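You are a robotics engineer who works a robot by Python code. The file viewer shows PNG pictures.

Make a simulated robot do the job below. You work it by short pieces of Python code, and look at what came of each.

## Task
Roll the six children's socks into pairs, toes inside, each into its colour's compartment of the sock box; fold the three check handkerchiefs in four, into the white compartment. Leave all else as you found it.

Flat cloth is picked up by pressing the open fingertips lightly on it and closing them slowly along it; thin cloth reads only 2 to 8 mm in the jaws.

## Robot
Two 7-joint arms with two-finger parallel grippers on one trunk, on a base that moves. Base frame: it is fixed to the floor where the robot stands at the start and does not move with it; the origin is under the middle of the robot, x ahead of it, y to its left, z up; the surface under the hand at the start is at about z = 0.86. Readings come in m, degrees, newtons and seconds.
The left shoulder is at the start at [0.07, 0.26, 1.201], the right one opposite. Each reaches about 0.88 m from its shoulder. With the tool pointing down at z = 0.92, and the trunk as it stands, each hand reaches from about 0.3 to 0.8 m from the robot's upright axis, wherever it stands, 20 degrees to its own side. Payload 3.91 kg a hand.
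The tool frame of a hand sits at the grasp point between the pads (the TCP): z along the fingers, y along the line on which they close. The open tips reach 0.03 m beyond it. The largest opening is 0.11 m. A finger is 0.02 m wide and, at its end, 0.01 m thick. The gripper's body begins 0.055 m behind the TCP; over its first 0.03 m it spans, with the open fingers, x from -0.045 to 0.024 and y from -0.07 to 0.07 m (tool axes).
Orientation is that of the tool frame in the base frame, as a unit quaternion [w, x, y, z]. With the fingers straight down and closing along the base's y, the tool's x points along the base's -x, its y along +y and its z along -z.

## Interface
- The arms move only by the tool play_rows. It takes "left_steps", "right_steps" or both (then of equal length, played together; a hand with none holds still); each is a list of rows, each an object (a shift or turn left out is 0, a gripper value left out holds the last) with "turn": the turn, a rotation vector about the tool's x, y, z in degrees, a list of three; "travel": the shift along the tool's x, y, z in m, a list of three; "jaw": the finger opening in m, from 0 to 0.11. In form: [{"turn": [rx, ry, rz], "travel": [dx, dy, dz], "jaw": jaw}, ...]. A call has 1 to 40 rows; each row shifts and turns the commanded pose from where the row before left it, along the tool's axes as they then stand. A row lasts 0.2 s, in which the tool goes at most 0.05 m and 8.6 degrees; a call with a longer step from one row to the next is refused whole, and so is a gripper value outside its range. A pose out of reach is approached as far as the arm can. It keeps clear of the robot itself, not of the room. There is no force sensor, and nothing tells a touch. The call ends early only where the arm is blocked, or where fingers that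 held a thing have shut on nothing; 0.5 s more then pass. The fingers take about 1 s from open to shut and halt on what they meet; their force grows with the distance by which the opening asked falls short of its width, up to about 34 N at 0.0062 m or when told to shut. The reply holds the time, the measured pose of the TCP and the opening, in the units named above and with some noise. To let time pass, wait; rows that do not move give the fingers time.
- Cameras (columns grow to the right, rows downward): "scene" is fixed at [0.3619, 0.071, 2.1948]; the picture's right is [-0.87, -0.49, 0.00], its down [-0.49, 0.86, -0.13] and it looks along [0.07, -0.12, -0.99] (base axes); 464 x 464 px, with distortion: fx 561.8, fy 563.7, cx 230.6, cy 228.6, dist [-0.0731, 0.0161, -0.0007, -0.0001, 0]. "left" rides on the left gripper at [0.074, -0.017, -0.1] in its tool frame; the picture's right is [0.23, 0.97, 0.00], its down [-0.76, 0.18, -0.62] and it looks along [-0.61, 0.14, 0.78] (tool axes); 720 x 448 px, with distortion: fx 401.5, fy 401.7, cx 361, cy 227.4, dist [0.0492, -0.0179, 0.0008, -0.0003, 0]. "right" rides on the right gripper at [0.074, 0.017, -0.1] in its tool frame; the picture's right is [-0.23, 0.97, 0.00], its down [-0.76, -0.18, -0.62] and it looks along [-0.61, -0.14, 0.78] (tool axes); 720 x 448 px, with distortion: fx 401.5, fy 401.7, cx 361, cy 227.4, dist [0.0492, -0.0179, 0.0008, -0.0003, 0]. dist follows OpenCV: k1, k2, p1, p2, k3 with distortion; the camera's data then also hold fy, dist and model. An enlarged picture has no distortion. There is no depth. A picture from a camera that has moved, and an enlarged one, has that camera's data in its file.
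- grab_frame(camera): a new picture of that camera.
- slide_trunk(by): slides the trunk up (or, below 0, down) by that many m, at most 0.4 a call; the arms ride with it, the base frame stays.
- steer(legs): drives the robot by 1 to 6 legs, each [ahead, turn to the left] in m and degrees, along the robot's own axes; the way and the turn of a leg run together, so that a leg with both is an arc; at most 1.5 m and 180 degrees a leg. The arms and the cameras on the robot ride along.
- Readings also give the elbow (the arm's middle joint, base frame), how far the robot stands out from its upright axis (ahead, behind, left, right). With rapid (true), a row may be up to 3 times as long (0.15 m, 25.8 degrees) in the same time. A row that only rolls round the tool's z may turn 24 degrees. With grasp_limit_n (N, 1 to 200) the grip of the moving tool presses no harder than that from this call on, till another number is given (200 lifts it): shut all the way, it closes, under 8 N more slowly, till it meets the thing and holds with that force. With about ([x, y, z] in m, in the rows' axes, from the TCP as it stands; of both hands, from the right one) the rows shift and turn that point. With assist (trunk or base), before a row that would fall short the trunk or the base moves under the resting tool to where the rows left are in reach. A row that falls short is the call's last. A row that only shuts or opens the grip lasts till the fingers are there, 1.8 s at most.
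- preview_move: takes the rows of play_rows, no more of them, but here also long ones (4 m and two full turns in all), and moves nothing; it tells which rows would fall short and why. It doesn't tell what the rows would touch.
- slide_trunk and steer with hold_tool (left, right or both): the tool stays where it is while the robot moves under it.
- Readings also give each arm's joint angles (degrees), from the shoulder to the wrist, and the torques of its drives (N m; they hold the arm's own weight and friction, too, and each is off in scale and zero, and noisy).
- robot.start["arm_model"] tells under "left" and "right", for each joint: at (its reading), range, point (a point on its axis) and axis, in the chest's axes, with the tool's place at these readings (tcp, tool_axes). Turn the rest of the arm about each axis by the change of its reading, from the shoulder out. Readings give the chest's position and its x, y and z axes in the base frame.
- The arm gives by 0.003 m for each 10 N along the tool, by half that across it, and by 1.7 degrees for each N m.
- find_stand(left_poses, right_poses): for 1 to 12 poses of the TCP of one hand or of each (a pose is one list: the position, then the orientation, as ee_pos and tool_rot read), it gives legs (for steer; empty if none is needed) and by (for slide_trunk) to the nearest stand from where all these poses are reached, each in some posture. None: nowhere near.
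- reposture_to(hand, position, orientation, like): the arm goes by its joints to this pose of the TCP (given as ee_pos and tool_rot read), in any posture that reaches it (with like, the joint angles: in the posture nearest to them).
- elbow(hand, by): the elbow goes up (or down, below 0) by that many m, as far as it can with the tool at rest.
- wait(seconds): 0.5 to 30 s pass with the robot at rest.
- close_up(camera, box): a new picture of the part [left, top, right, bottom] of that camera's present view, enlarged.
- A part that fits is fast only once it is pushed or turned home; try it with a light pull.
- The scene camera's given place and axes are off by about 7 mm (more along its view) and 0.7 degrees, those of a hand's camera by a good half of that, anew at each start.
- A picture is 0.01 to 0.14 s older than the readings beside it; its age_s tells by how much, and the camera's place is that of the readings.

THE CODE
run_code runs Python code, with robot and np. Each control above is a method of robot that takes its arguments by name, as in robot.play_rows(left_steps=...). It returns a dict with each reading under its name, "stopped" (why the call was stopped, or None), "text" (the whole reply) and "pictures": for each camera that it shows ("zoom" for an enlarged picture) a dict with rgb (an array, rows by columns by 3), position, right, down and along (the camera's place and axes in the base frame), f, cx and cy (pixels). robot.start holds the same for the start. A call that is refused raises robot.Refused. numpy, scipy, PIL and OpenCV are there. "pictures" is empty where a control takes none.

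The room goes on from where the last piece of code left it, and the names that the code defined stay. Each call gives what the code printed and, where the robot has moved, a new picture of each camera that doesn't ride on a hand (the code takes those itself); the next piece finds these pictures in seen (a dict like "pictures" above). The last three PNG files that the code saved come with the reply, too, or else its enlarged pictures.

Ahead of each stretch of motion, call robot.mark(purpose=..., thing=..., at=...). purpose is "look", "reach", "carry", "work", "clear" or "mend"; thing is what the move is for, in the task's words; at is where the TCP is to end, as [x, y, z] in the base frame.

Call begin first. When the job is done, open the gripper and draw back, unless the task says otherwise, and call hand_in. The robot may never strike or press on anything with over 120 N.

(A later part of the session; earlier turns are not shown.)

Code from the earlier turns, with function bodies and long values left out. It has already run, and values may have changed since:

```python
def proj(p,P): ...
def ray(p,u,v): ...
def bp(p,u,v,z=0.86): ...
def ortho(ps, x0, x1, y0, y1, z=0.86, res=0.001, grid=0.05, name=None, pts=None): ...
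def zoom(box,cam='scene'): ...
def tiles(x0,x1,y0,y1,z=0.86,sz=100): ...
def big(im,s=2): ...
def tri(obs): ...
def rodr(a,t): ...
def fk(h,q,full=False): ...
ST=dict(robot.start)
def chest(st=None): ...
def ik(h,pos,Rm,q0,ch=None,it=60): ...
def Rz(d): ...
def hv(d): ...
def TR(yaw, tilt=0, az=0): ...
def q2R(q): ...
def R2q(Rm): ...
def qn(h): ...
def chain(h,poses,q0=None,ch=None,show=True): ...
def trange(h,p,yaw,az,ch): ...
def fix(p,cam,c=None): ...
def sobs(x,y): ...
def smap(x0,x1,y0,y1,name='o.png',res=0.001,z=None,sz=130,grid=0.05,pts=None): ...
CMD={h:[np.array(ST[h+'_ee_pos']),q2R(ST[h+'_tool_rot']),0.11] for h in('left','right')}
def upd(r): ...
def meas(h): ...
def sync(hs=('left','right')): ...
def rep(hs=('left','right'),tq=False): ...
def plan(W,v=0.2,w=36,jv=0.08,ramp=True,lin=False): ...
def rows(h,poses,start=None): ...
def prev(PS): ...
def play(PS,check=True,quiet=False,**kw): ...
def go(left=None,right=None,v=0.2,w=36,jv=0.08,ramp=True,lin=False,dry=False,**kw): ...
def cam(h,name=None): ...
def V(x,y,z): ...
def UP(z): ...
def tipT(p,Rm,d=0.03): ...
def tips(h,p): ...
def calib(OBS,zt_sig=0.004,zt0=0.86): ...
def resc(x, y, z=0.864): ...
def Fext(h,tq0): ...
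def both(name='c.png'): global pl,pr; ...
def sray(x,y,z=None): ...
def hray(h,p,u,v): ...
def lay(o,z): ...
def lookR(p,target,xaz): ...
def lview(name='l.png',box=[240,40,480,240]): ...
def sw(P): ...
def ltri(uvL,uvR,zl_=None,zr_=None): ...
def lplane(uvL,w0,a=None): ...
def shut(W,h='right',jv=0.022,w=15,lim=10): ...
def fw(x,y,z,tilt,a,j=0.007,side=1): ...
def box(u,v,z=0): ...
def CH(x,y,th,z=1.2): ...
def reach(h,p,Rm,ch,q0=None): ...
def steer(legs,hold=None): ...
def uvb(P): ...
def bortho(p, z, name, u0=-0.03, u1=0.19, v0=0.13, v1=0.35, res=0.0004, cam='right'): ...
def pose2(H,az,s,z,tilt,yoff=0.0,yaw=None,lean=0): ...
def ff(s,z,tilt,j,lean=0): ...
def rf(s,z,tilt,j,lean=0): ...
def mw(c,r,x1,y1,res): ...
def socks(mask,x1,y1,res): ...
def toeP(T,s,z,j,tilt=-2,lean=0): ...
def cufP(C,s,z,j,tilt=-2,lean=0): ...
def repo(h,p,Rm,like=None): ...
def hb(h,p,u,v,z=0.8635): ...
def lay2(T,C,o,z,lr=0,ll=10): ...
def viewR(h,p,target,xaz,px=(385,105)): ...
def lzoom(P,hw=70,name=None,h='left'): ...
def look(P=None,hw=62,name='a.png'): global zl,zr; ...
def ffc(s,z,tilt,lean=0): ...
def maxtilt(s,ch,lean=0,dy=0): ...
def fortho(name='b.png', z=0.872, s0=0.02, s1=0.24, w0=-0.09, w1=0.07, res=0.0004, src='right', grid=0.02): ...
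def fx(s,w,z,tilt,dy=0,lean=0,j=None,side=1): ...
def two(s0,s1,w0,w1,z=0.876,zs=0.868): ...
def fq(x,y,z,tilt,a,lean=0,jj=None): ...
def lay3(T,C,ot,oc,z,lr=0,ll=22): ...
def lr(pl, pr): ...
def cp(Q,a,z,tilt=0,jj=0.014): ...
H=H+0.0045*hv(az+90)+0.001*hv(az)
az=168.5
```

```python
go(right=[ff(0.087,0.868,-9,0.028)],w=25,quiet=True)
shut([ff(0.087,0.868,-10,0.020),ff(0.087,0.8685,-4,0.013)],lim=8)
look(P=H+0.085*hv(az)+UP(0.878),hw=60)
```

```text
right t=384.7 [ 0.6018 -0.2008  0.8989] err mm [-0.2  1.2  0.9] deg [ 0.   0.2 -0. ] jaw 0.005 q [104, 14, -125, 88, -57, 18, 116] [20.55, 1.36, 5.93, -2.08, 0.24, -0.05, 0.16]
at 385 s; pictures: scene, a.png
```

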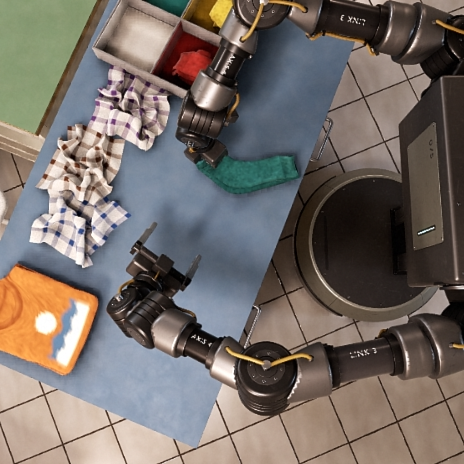

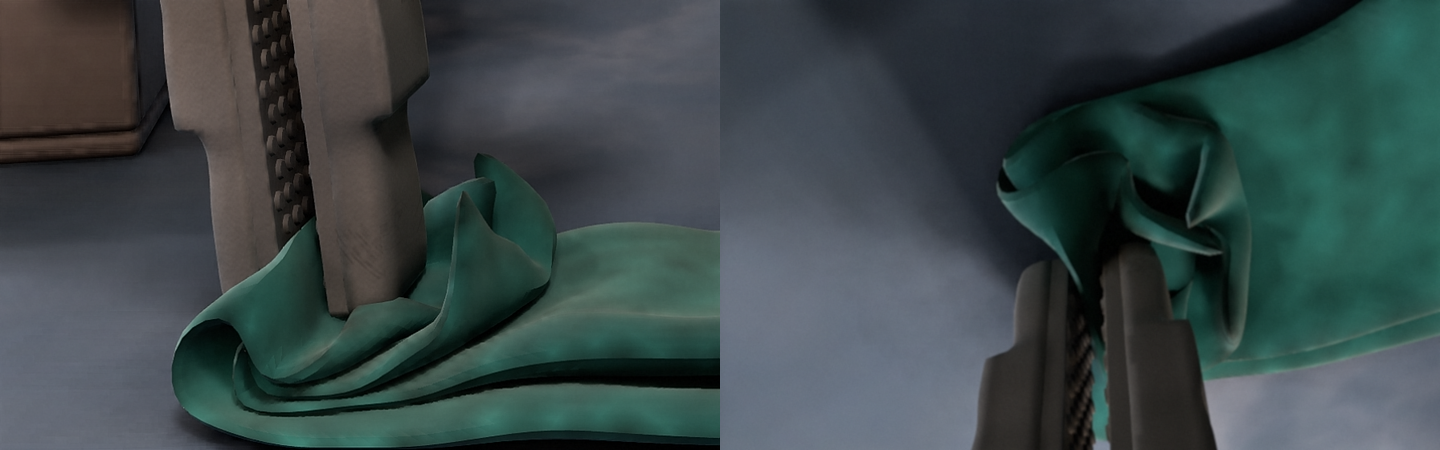

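```python
j=0.005
W=[fx(0.092,0,0.880,4,2),fx(0.106,-0.003,0.893,16,12)]
W2=[fx(0.124,-0.010,0.894,28,26),fx(0.134,-0.015,0.884,34,34)]
robot.mark(purpose='work',thing='green socks',at=W2[-1][0].tolist())
go(right=W+W2,v=0.06,w=30,dry=True)
go(right=W,v=0.06,w=30)
look(P=H+0.11*hv(az)+UP(0.882),hw=60)
```

```text
10 every row is in reach
  right t=386.4 [ 0.5691 -0.1986  0.9227] err mm [0.6 0.9 0.2] deg [ 0.3  0.1 -0.1] jaw 0.0056 q [109, 8, -125, 106, -63, -3, 124] [20.82, 2.55, 6.2, -2.42, -0.28, 0.13, 0.15]
at 386 s; pictures: scene, a.png
```

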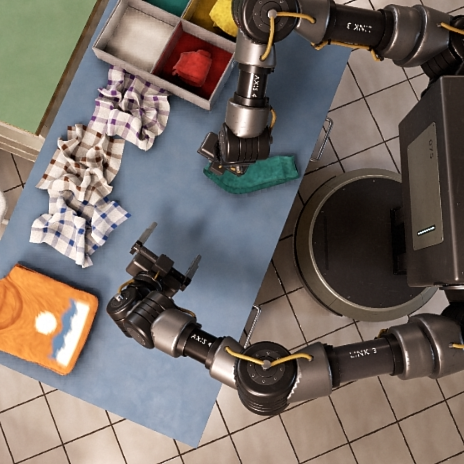

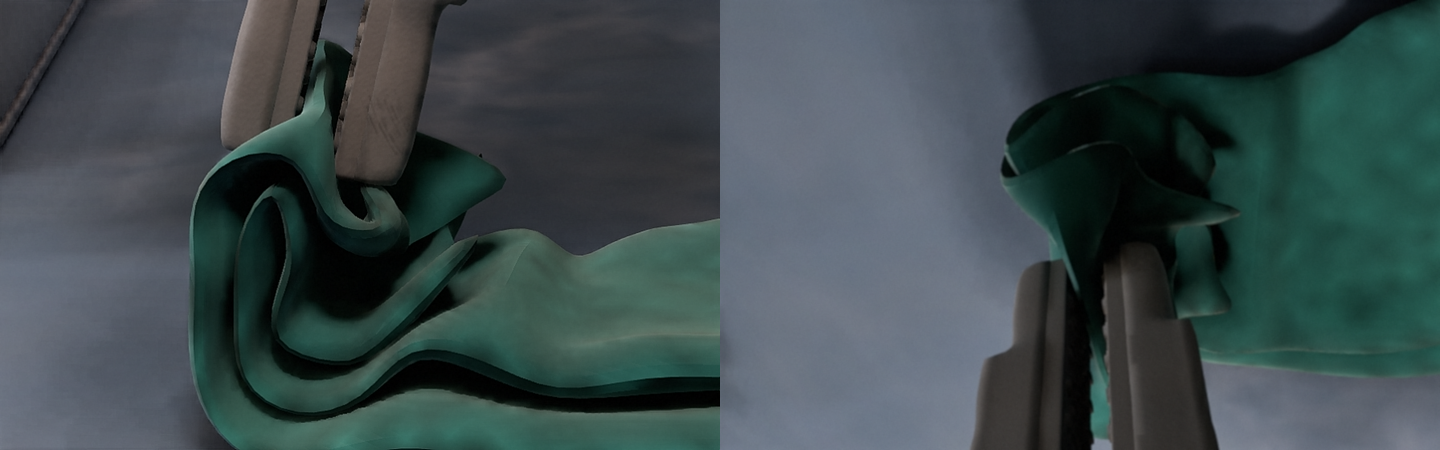

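```python
Hg=H.copy();azg=az
P=H+0.106*hv(az)-0.003*hv(az-90);az=az+12;H=P-0.106*hv(az)
CMD['right'][2]=0.0056
robot.mark(purpose='mend',thing='green socks',at=ff(0.104,0.879,5,0.008)[0].tolist())
go(right=[rf(0.093,0.895,10,0.022),rf(0.090,0.888,6,0.028),rf(0.090,0.879,4,0.028)],v=0.05,w=30,jv=0.06,grasp_limit_n=200)
look(P=H+0.11*hv(az)+UP(0.882),hw=60)
```

```text
right t=387.6 [ 0.5746 -0.198   0.9075] err mm [ 0.3  1.5 -0.5] deg [-0.1 -0.1 -0. ] jaw 0.0283 q [107, 11, -125, 98, -58, 8, 114] [21.57, 1.12, 6.8, -2.5, 0.05, 0.15, 0.1]
at 388 s; pictures: scene, a.png
```

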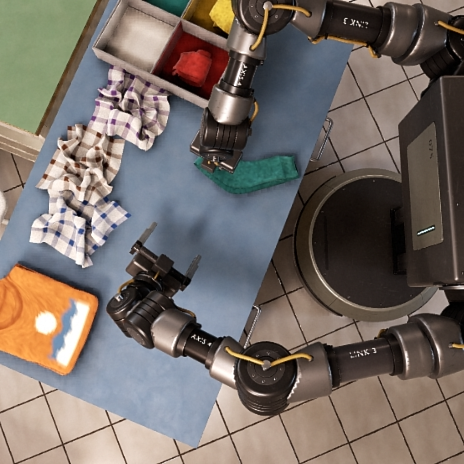

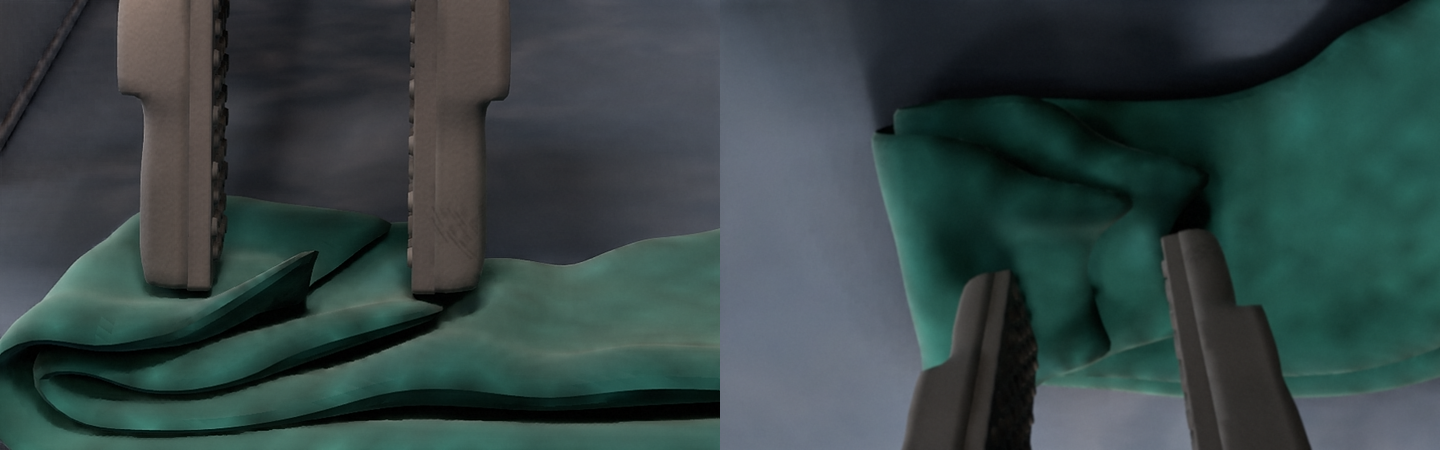

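```python
fortho('d.png',z=0.873,s0=0.02,s1=0.2,w0=-0.07,w1=0.05)
go(right=[rf(0.090,0.890,2,0.028),ff(0.104,0.892,-4,0.044),ff(0.100,0.880,-6,0.048),ff(0.100,0.868,-6.5,0.048)],v=0.06,w=30,jv=0.06,quiet=True)
go(right=[ff(0.100,0.868,-7,0.036),ff(0.100,0.868,-5,0.026)],jv=0.025,w=15,ramp=False,lin=True,grasp_limit_n=8)
look(P=H+0.095*hv(az)+UP(0.882),hw=60)
```

```text
right t=391.0 [ 0.5959 -0.1984  0.8969] err mm [-0.   0.9  0.1] deg [ 0.2 -0.1  0.1] jaw 0.0305 q [104, 14, -125, 88, -57, 19, 104] [20.98, 1.44, 7.02, -2.81, 0.35, 0.04, 0.18]
at 391 s; pictures: scene, d.png, a.png
```

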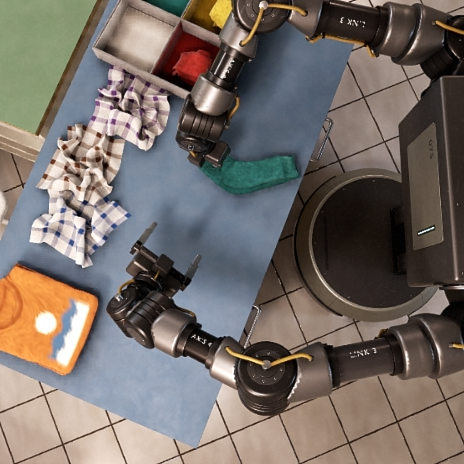

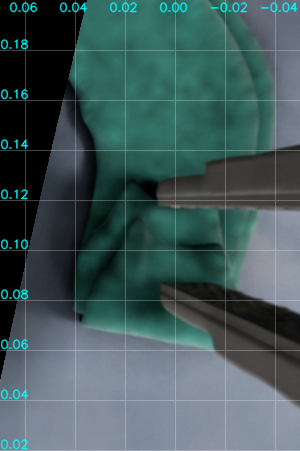

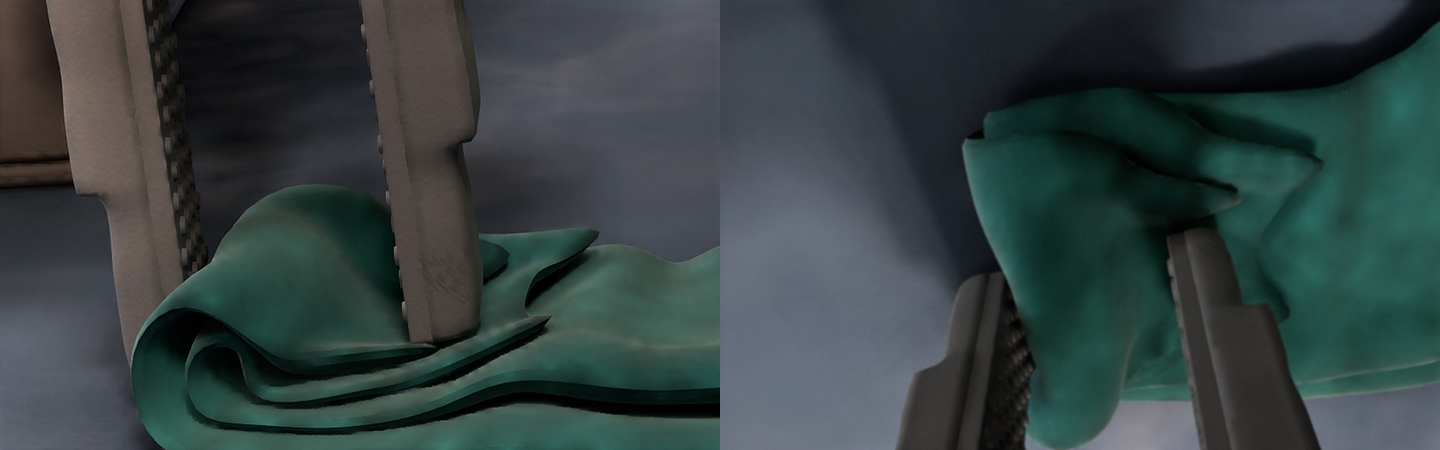

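```python
shut([ff(0.100,0.868,-4,0.020),ff(0.100,0.8685,2,0.014)],lim=8)
j=ST['right_gripper opening'] if 'right_gripper opening' in ST else 0.007
print([k for k in ST if 'right' in k])
look(P=H+0.10*hv(az)+UP(0.882),hw=60)
```

```text
right t=393.8 [ 0.5862 -0.1985  0.8982] err mm [-0.1  0.9 -0.5] deg [-0.   0.1 -0.2] jaw 0.0078 q [105, 12, -126, 95, -57, 10, 110] [20.7, 0.78, 5.64, -2.42, 0.1, 0.21, 0.27]
['right_ee_pos', 'right_tool_rot', 'right_gripper_width', 'right_joint angles', 'right_joint torques', 'right_elbow', "right joints allow a turn about the tool's z of"]
at 394 s; pictures: scene, a.png
```

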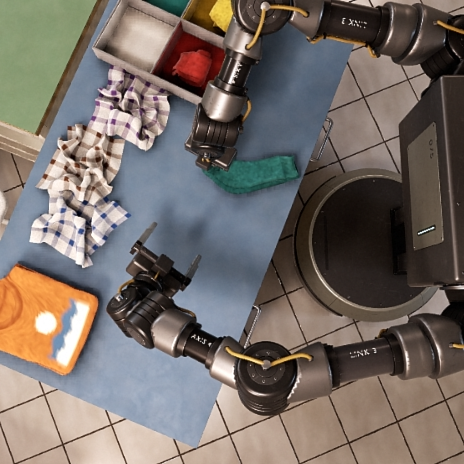

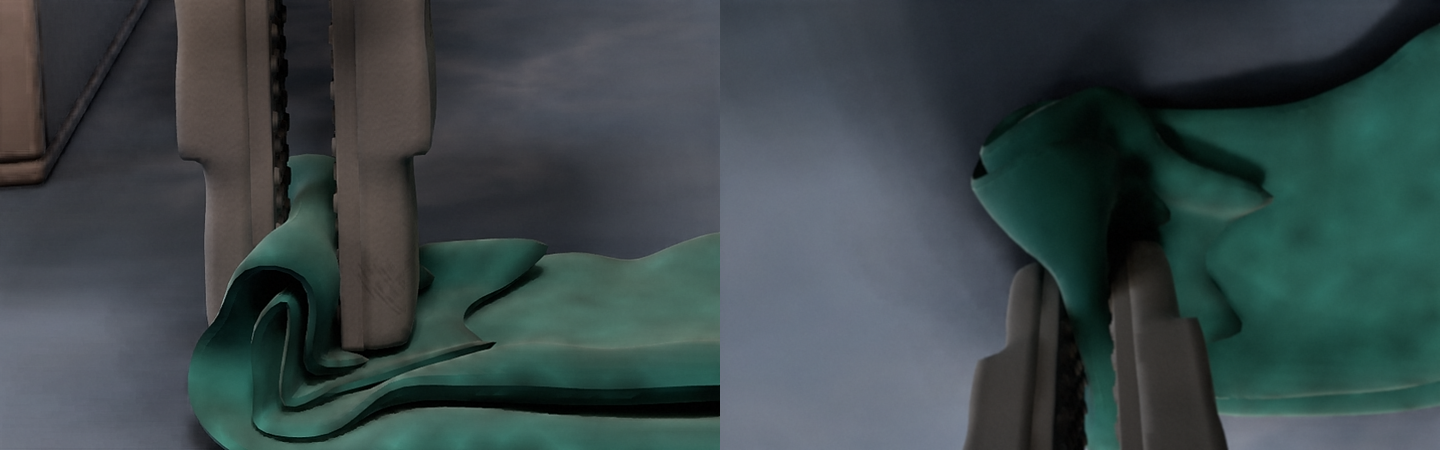

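```python
j=0.0078
W=[fx(0.103,0,0.882,6,0),fx(0.114,-0.001,0.895,16,4),fx(0.131,-0.004,0.896,27,11)]
go(right=W,v=0.06,w=30)
look(P=H+0.12*hv(az)+UP(0.882),hw=60)
```

```text
right t=395.6 [ 0.5391 -0.2052  0.9234] err mm [-0.4  0.5 -1.1] deg [0.2 0.2 0.2] jaw 0.0076 q [111, 3, -128, 119, -65, -19, 130] [19.08, 2.48, 5.5, -2.82, -0.61, -0.06, 0.21]
at 396 s; pictures: scene, a.png
```

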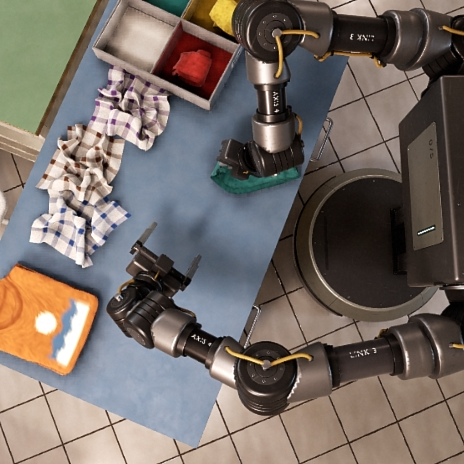

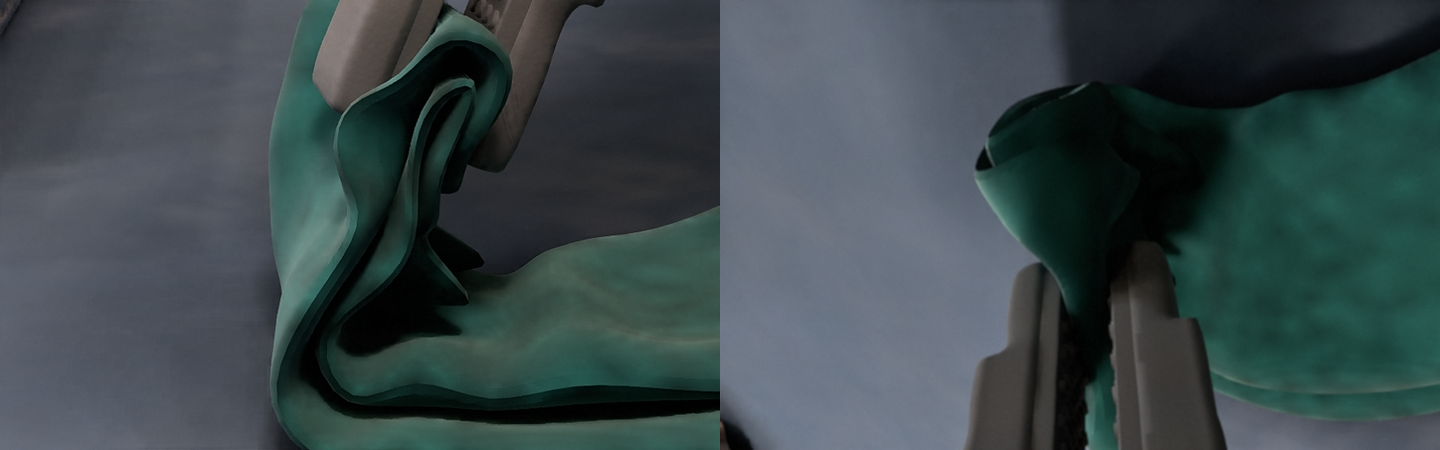

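```python
go(right=[fx(0.140,-0.007,0.890,33,15),fx(0.146,-0.009,0.881,37,18)],v=0.05,w=25)
look(P=H+0.13*hv(az)+UP(0.880),hw=60)
P=H+0.146*hv(az)-0.009*hv(az-90);az=az+18;H=P-0.146*hv(az)
fortho('d.png',z=0.875,s0=0.08,s1=0.26,w0=-0.07,w1=0.05)
```

```text
right t=396.9 [ 0.5203 -0.2134  0.9062] err mm [ 0.   0.2 -1.1] deg [ 0.   0.3 -0. ] jaw 0.0076 q [108, -6, -133, 126, -72, -34, 143] [17.27, 2.14, 3.9, -0.64, -0.95, -0.26, 0.22]
at 397 s; pictures: scene, a.png, d.png
```

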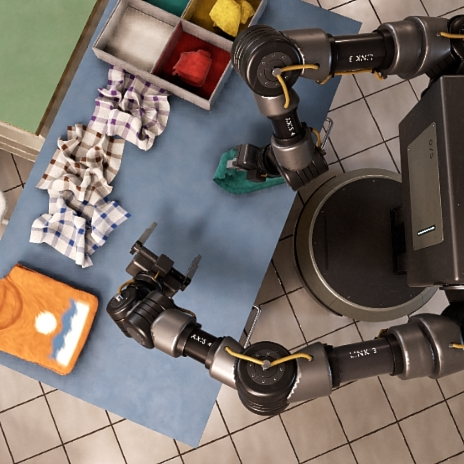

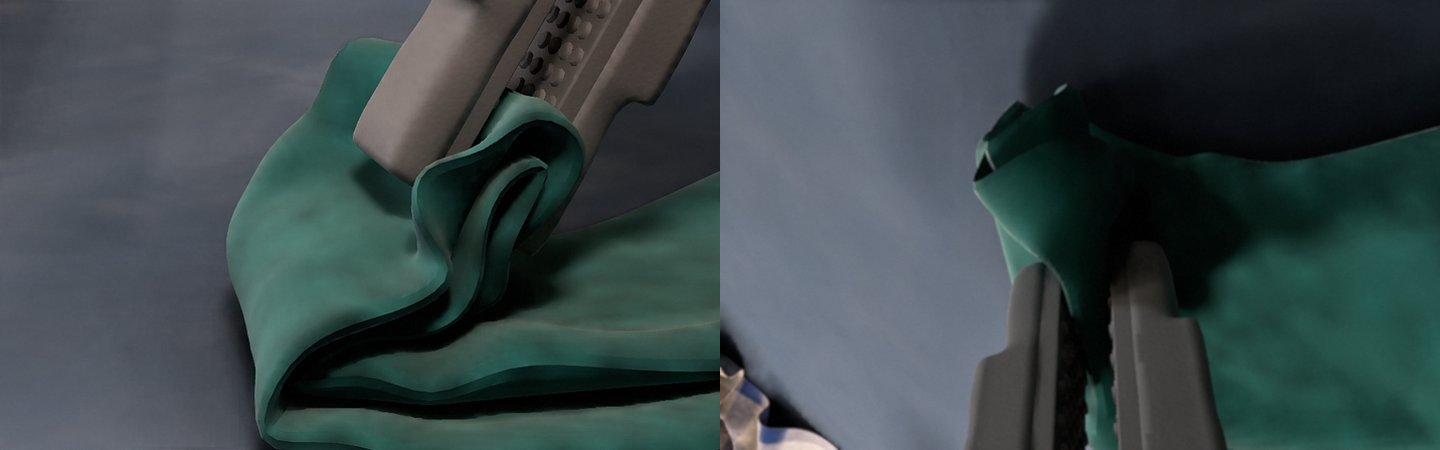

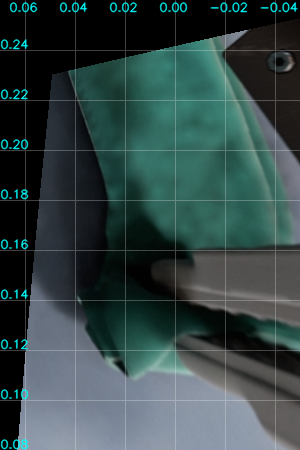

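```python
CMD['right'][2]=0.0076
go(right=[rf(0.140,0.886,27,0.019),rf(0.142,0.885,10,0.034),rf(0.144,0.879,-4,0.038),rf(0.144,0.872,-7,0.038)],v=0.05,w=30,jv=0.05,grasp_limit_n=200)
look(P=H+0.14*hv(az)+UP(0.878),hw=60,name='b.png')
go(right=[rf(0.144,0.885,-6,0.038),rf(0.144,0.90,-3,0.038)],v=0.04,w=30,jv=0.05)
look(P=H+0.14*hv(az)+UP(0.878),hw=60)
smap(0.36,0.64,-0.38,-0.12,res=0.0005,sz=90,grid=0.02,z=0.87)
```

```text
right t=399.1 [ 0.5218 -0.2124  0.9038] err mm [-0.1  0.6 -0.3] deg [ 0.2 -0.1  0.2] jaw 0.0364 q [106, 13, -124, 103, -56, 16, 99] [17.88, 0.87, 6.01, -2.17, 0.26, 0.48, 0.16]
  right t=400.3 [ 0.5198 -0.2128  0.9299] err mm [-0.   0.9 -1.1] deg [ 0.  -0.   0.1] jaw 0.0364 q [110, 13, -123, 107, -57, 14, 103] [19.96, 1.51, 6.51, -2.88, 0.08, 0.18, 0.05]
at 400 s; pictures: scene, b.png, a.png, o.png
```

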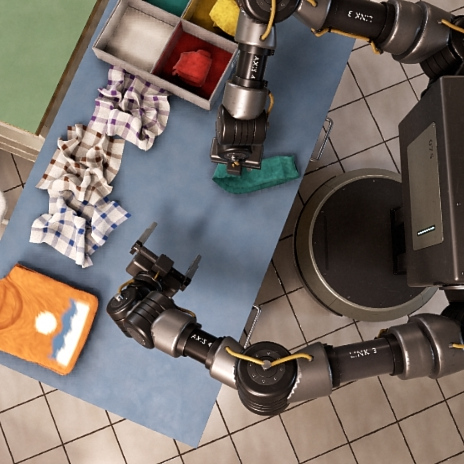

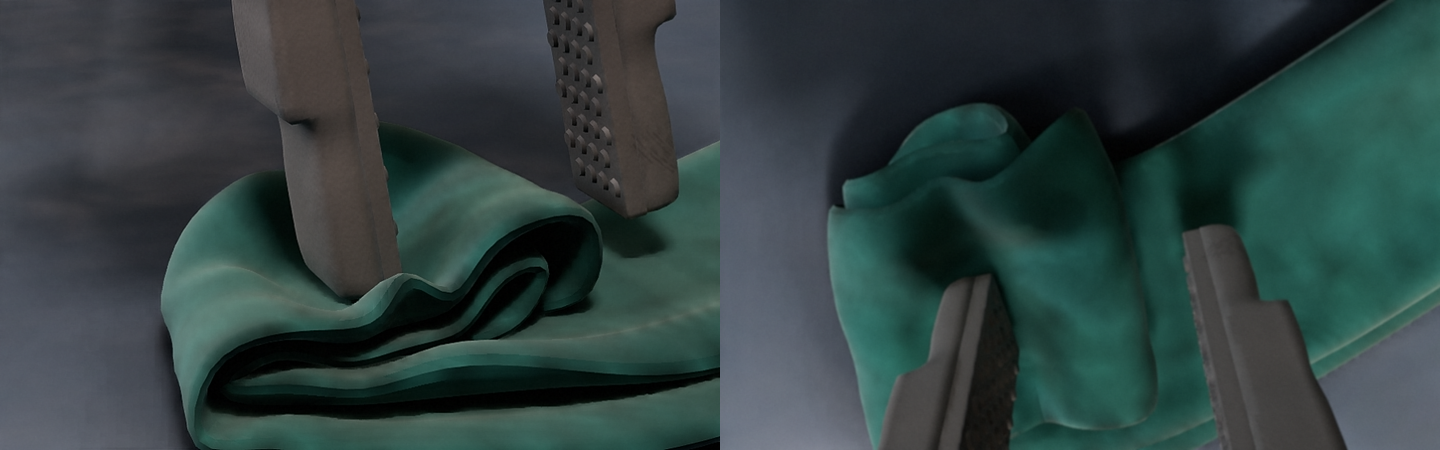

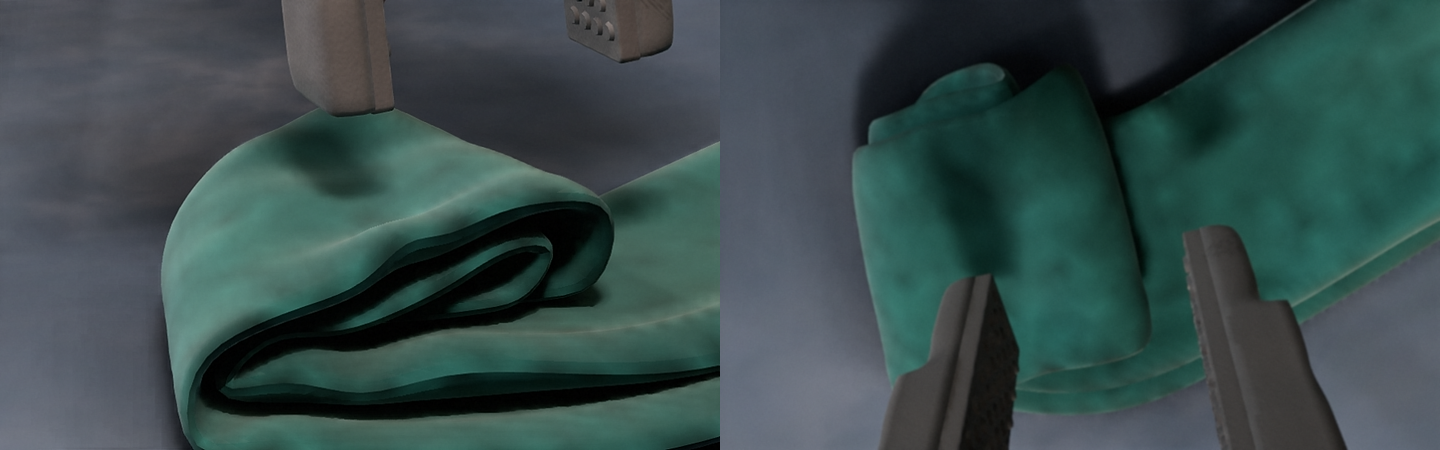

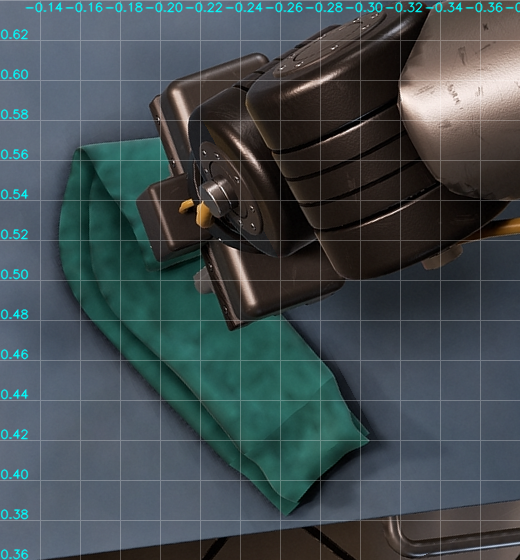

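```python
Hc,azc=H.copy(),az
H=V(0.403,-0.285,0);az=224
robot.mark(purpose='reach',thing='green socks',at=rf(-0.027,0.862,4,0.035)[0].tolist())
go(right=[rf(-0.10,0.915,0,0.036),rf(-0.027,0.895,3,0.036)],v=0.14,w=35)
two(-0.22,0.04,-0.08,0.08,0.868,0.87)
```

```text
right t=402.9 [ 0.409  -0.2789  0.9232] err mm [ 0.6  0.9 -0.8] deg [ 0.3  0.  -0. ] jaw 0.0364 q [111, 9, -122, 138, -57, -8, 107] [16.91, 2.21, 5.47, -1.6, 0.16, 0.25, 0.05]
[ 0.403 -0.285  0.   ] 224
at 403 s; pictures: scene, b.png
```

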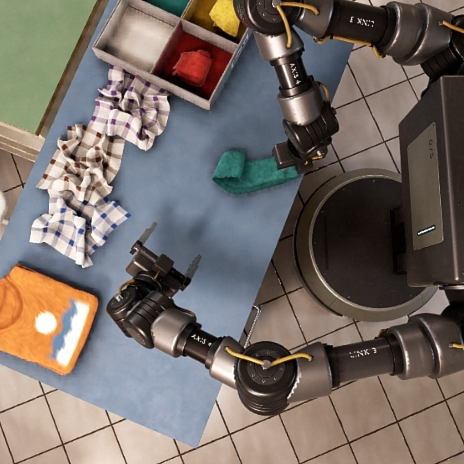

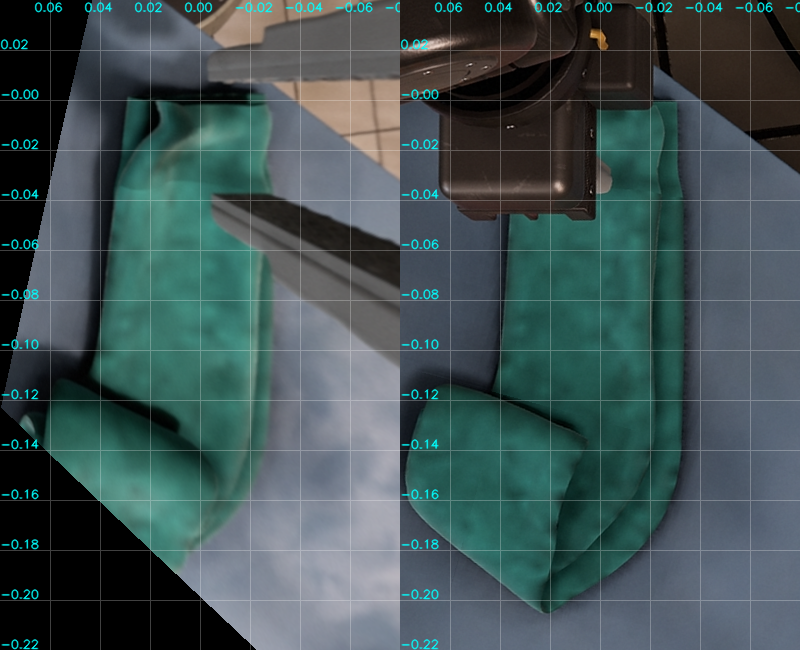

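```python
H=H+0.002*hv(az+90)
go(right=[rf(-0.028,0.872,4,0.035),rf(-0.028,0.8622,4.5,0.035)],v=0.06,w=30,jv=0.06,grasp_limit_n=200)
shut([rf(-0.028,0.8622,6,0.022),rf(-0.028,0.8626,6,0.012)],lim=8)
look(P=H-0.025*hv(az)+UP(0.87),hw=50)
```

```text
right t=404.2 [ 0.4106 -0.2799  0.8922] err mm [0.3 0.8 1.5] deg [-0.  -0.1  0.1] jaw 0.0364 q [107, 8, -125, 136, -56, -14, 106] [15.49, 1.58, 3.98, 0.15, 0.4, 0.22, 0.01]
  right t=406.6 [ 0.4182 -0.272   0.8932] err mm [0.2 1.3 1.4] deg [0.1 0.1 0.1] jaw 0.0048 q [107, 8, -125, 135, -56, -15, 105] [14.34, 1.7, 3.94, -0.73, -0.05, 0.21, 0.22]
at 407 s; pictures: scene, a.png
```

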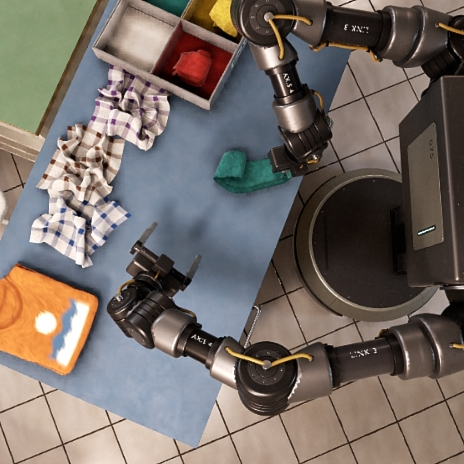

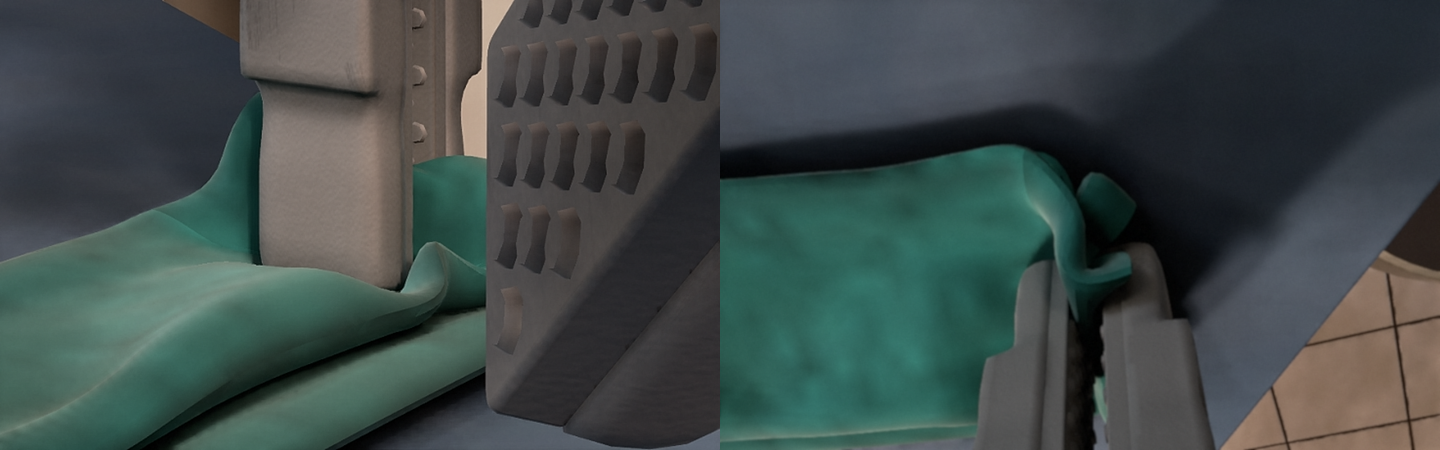

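```python
j=0.0048
F=H-0.137*hv(az)+0.003*hv(az+90);nF=200
def wp(d,e,z,tilt,a,lean): return pose2(F+d*hv(nF)+e*hv(nF+90),a,0,z,tilt,0,None,lean)
W=[wp(0.099,0.040,0.882,4,223,-2),wp(0.080,0.040,0.913,0,219,-8),wp(0.046,0.040,0.945,-6,211,-13),wp(0.003,0.040,0.956,-14,200,-15),wp(-0.051,0.039,0.938,-24,186,-10)]
W2=[wp(-0.076,0.038,0.909,-30,179,-4),wp(-0.083,0.038,0.886,-30,177,0)]
robot.mark(purpose='work',thing='green socks',at=W2[-1][0].tolist())
go(right=W+W2,v=0.09,w=30,dry=True)
go(right=W,v=0.09,w=30)
look(P=F-0.02*hv(nF)+0.02*hv(nF+90)+UP(0.895),hw=80)
```

```text
17 every row is in reach
  right t=410.0 [ 0.5788 -0.216   0.964 ] err mm [ 0.   0.6 -1. ] deg [0.1 0.1 0.2] jaw 0.0045 q [107, 23, -122, 88, -53, 40, 96] [22.11, 0.82, 7.88, -3.69, 0.51, 0.69, 0.07]
at 410 s; pictures: scene, a.png
```

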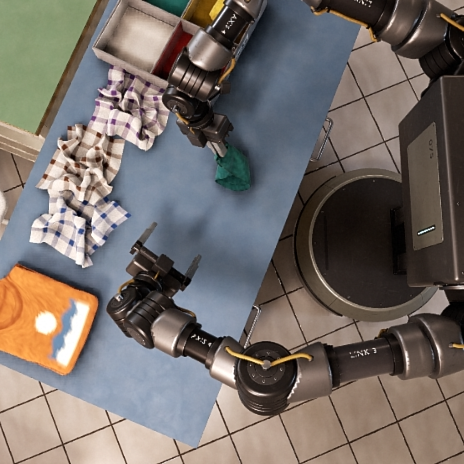

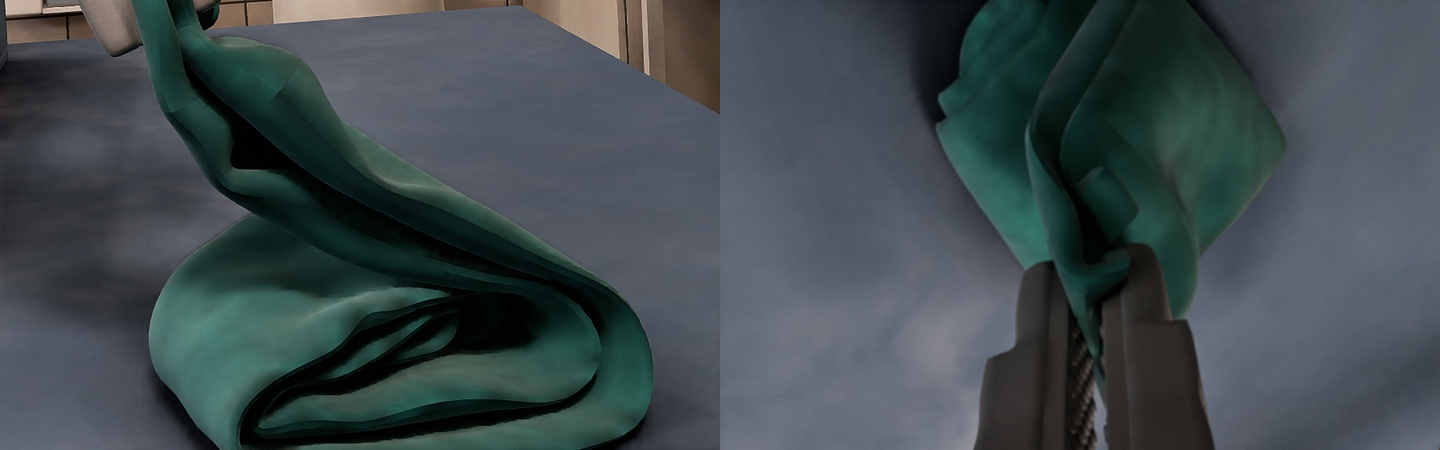

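```python
W2=[wp(-0.079,0.038,0.912,-30,179,-4),wp(-0.093,0.038,0.884,-30,177,0)]
go(right=W2,v=0.06,w=30)
P=F-0.093*hv(nF)+0.038*hv(nF+90);az=180;H=P+0.075*hv(az)
look(P=H-0.03*hv(az)+UP(0.88),hw=80)
two(-0.12,0.05,-0.08,0.08,0.88,0.875)
```

```text
right t=412.2 [ 0.6203 -0.197   0.9092] err mm [-0.1  1.1 -0.8] deg [ 0. -0. -0.] jaw 0.0045 q [100, 9, -134, 61, -56, 58, 89] [24.62, 0.55, 5.3, -4.17, 0.2, 0.57, 0.28]
[ 0.53041102 -0.19732895  0.        ] 180
at 412 s; pictures: scene, a.png, b.png
```

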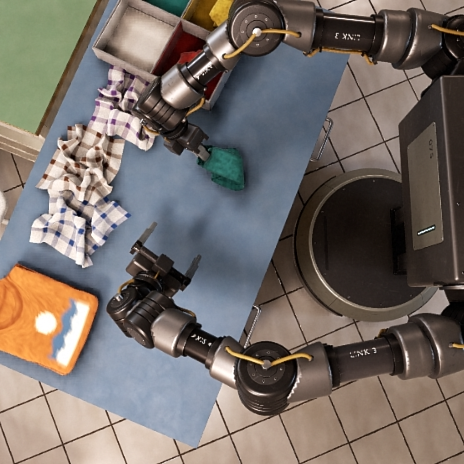

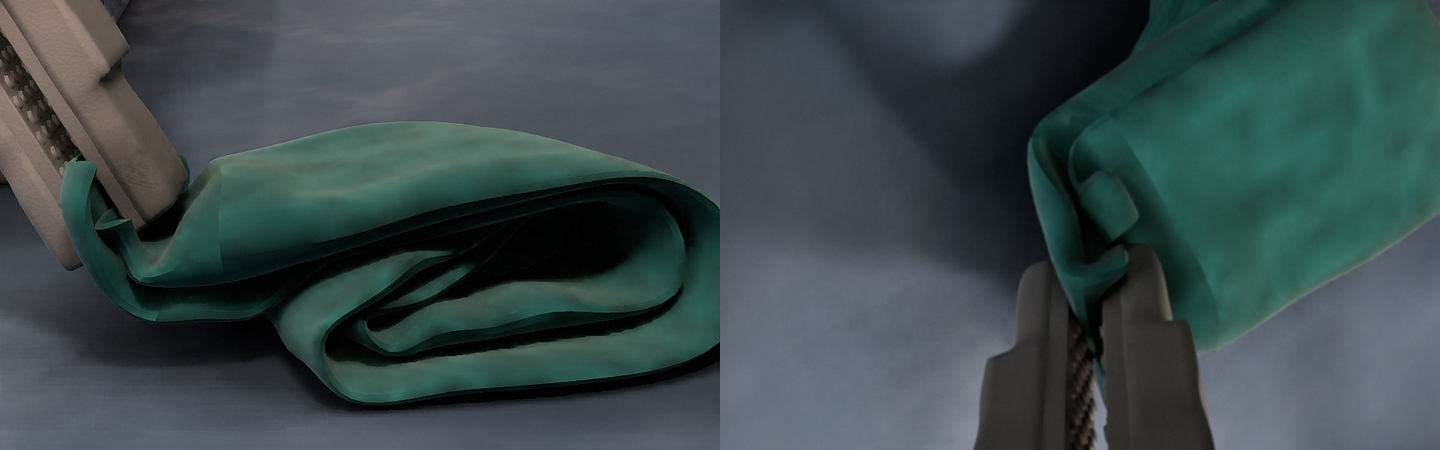

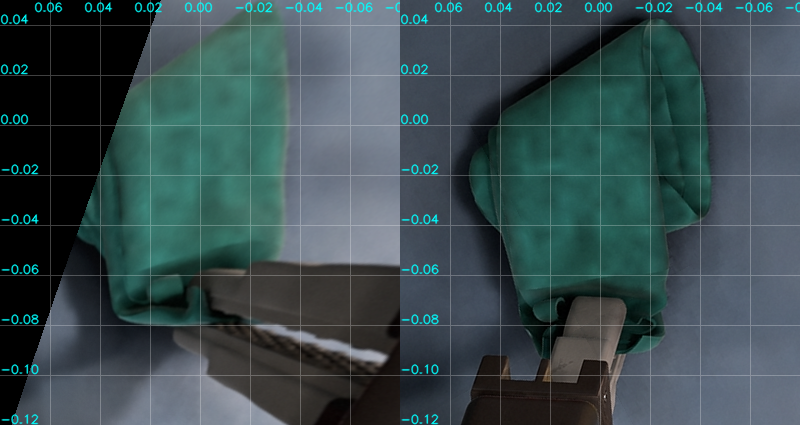

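```python
CMD['right'][2]=0.0045
robot.mark(purpose='work',thing='green socks',at=ff(-0.008,0.875,-12,0.046)[0].tolist())
go(right=[ff(-0.074,0.881,-18,0.022),ff(-0.080,0.882,-10,0.036),ff(-0.074,0.905,-6,0.042),ff(-0.012,0.912,-8,0.046)],v=0.08,w=30,jv=0.06,grasp_limit_n=200)
look(P=H-0.03*hv(az)+UP(0.88),hw=90)
two(-0.12,0.05,-0.08,0.08,0.876,0.875)
```

```text
right t=414.9 [ 0.5696 -0.1964  0.9376] err mm [ 0.2  0.9 -0.9] deg [ 0.1  0.2 -0.1] jaw 0.0465 q [107, 15, -120, 92, -61, 23, 108] [20.33, 0.83, 6.23, -2.72, 0.18, 0.51, 0.04]
[ 0.53041102 -0.19732895  0.        ] 180
at 415 s; pictures: scene, a.png, b.png
```

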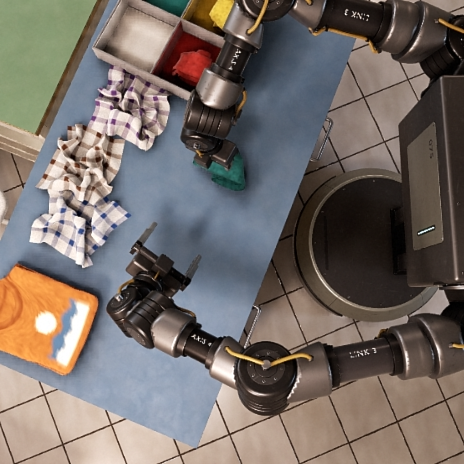

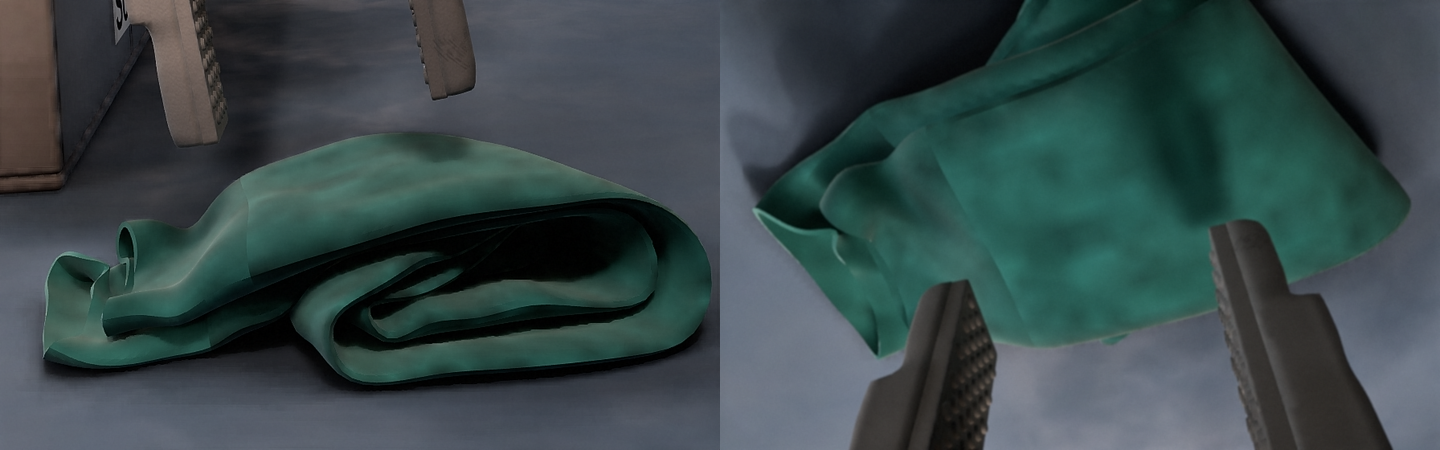

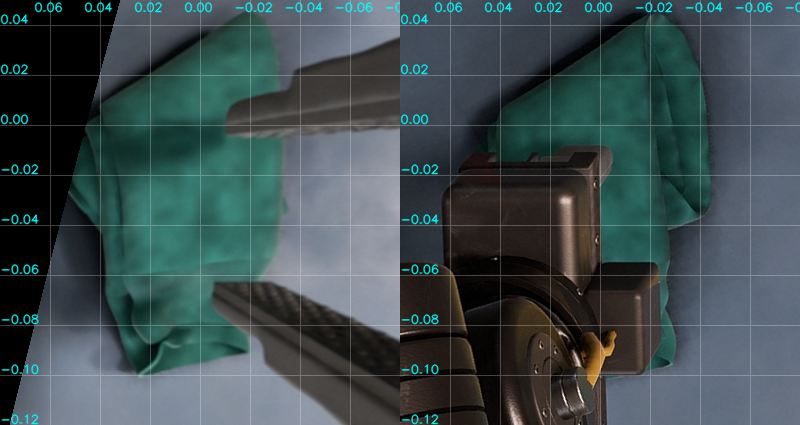

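```python
H=H+0.005*hv(az+90)
go(right=[rf(-0.051,0.890,-18,0.048),rf(-0.051,0.8675,-22,0.050),ff(-0.004,0.8745,-11,0.048)],v=0.06,w=28,jv=0.06)
look(P=H-0.025*hv(az)+UP(0.88),hw=80,name='b.png')
go(right=[ff(-0.004,0.8745,-13,0.036),ff(-0.004,0.8745,-16,0.026)],jv=0.025,w=15,ramp=False,lin=True,grasp_limit_n=10)
look(P=H-0.015*hv(az)+UP(0.882),hw=70)
```

```text
right t=416.9 [ 0.5647 -0.2016  0.9004] err mm [1.  0.7 1. ] deg [-0.2  0.2 -0.1] jaw 0.0462 q [102, 15, -122, 91, -58, 22, 106] [19.44, 0.4, 5.36, -2.15, 0.33, 0.21, 0.25]
  right t=418.6 [ 0.5555 -0.2014  0.9004] err mm [0.3 0.9 0.6] deg [ 0.2  0.  -0.2] jaw 0.0277 q [101, 16, -121, 89, -58, 27, 105] [20.88, -0.14, 6.37, -2.21, 0.38, 0.33, 0.23]
at 419 s; pictures: scene, b.png, a.png
```

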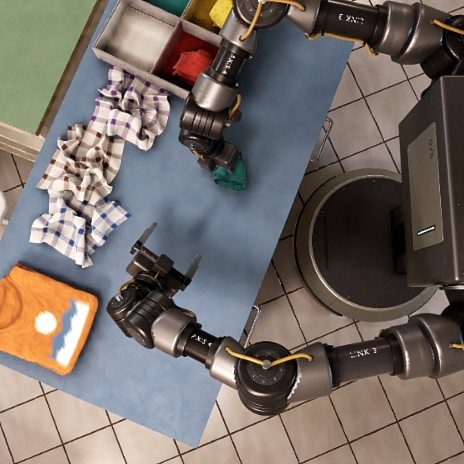

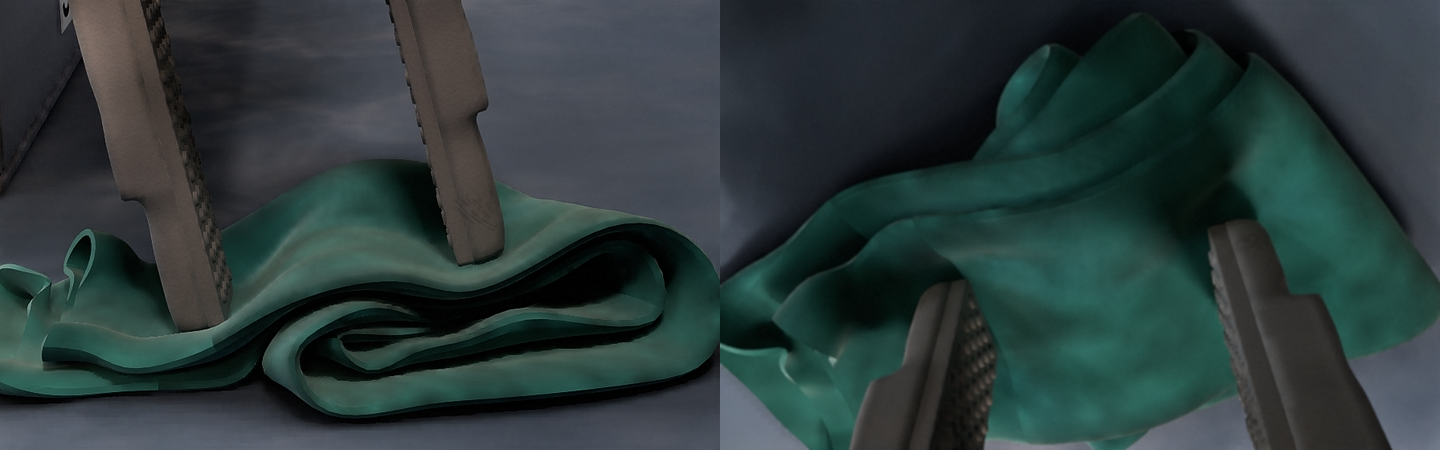

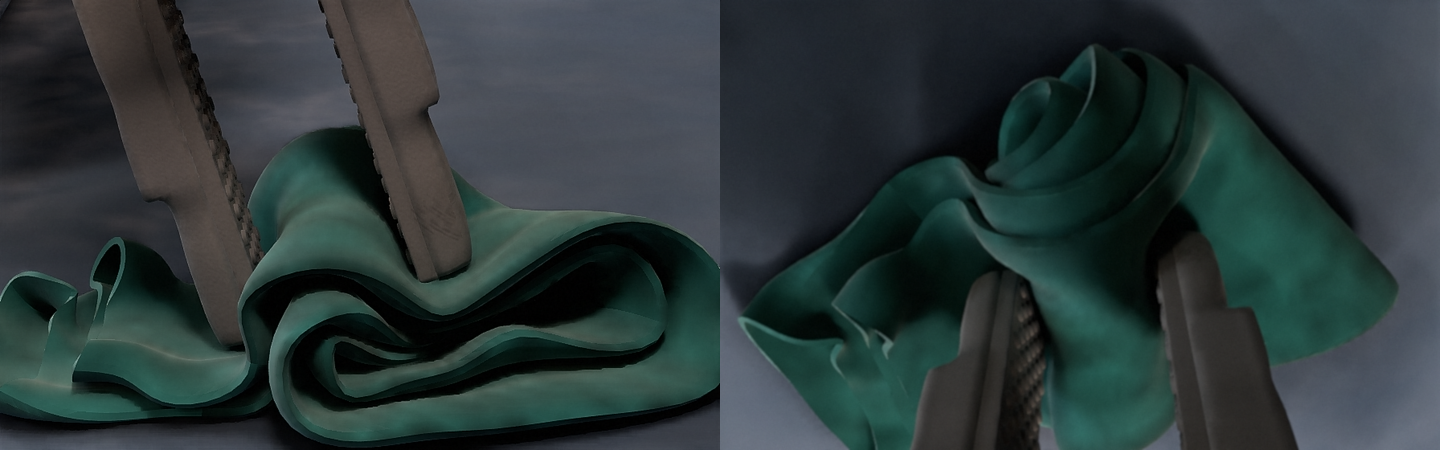

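```python
shut([ff(-0.004,0.8742,-19,0.019)],lim=10)
j=ST['right_gripper_width']
look(P=H-0.01*hv(az)+UP(0.882),hw=70,name='b.png')
robot.mark(purpose='carry',thing='green socks',at=box(0.234,0.243,0.91).tolist())
if j>0.009:
    go(right=[ffc(-0.002,0.895,-15),ffc(0.0,0.935,-8)],v=0.08,w=25)
    look(P=H+0.0*hv(az)+UP(0.915),hw=80)
```

```text
right t=420.1 [ 0.554  -0.2018  0.9001] err mm [0.8 0.5 0.6] deg [ 0.1 -0.  -0.1] jaw 0.0185 q [101, 16, -121, 87, -58, 30, 103] [19.85, 1.52, 6.46, -2.34, 0.4, 0.3, 0.16]
  right t=422.0 [ 0.5442 -0.2017  0.9622] err mm [ 0.5  0.6 -1.2] deg [0.  0.1 0. ] jaw 0.0162 q [110, 16, -118, 99, -62, 23, 113] [20.21, 1.57, 6.89, -2.78, 0.27, 0.43, 0.17]
at 422 s; pictures: scene, b.png, a.png
```

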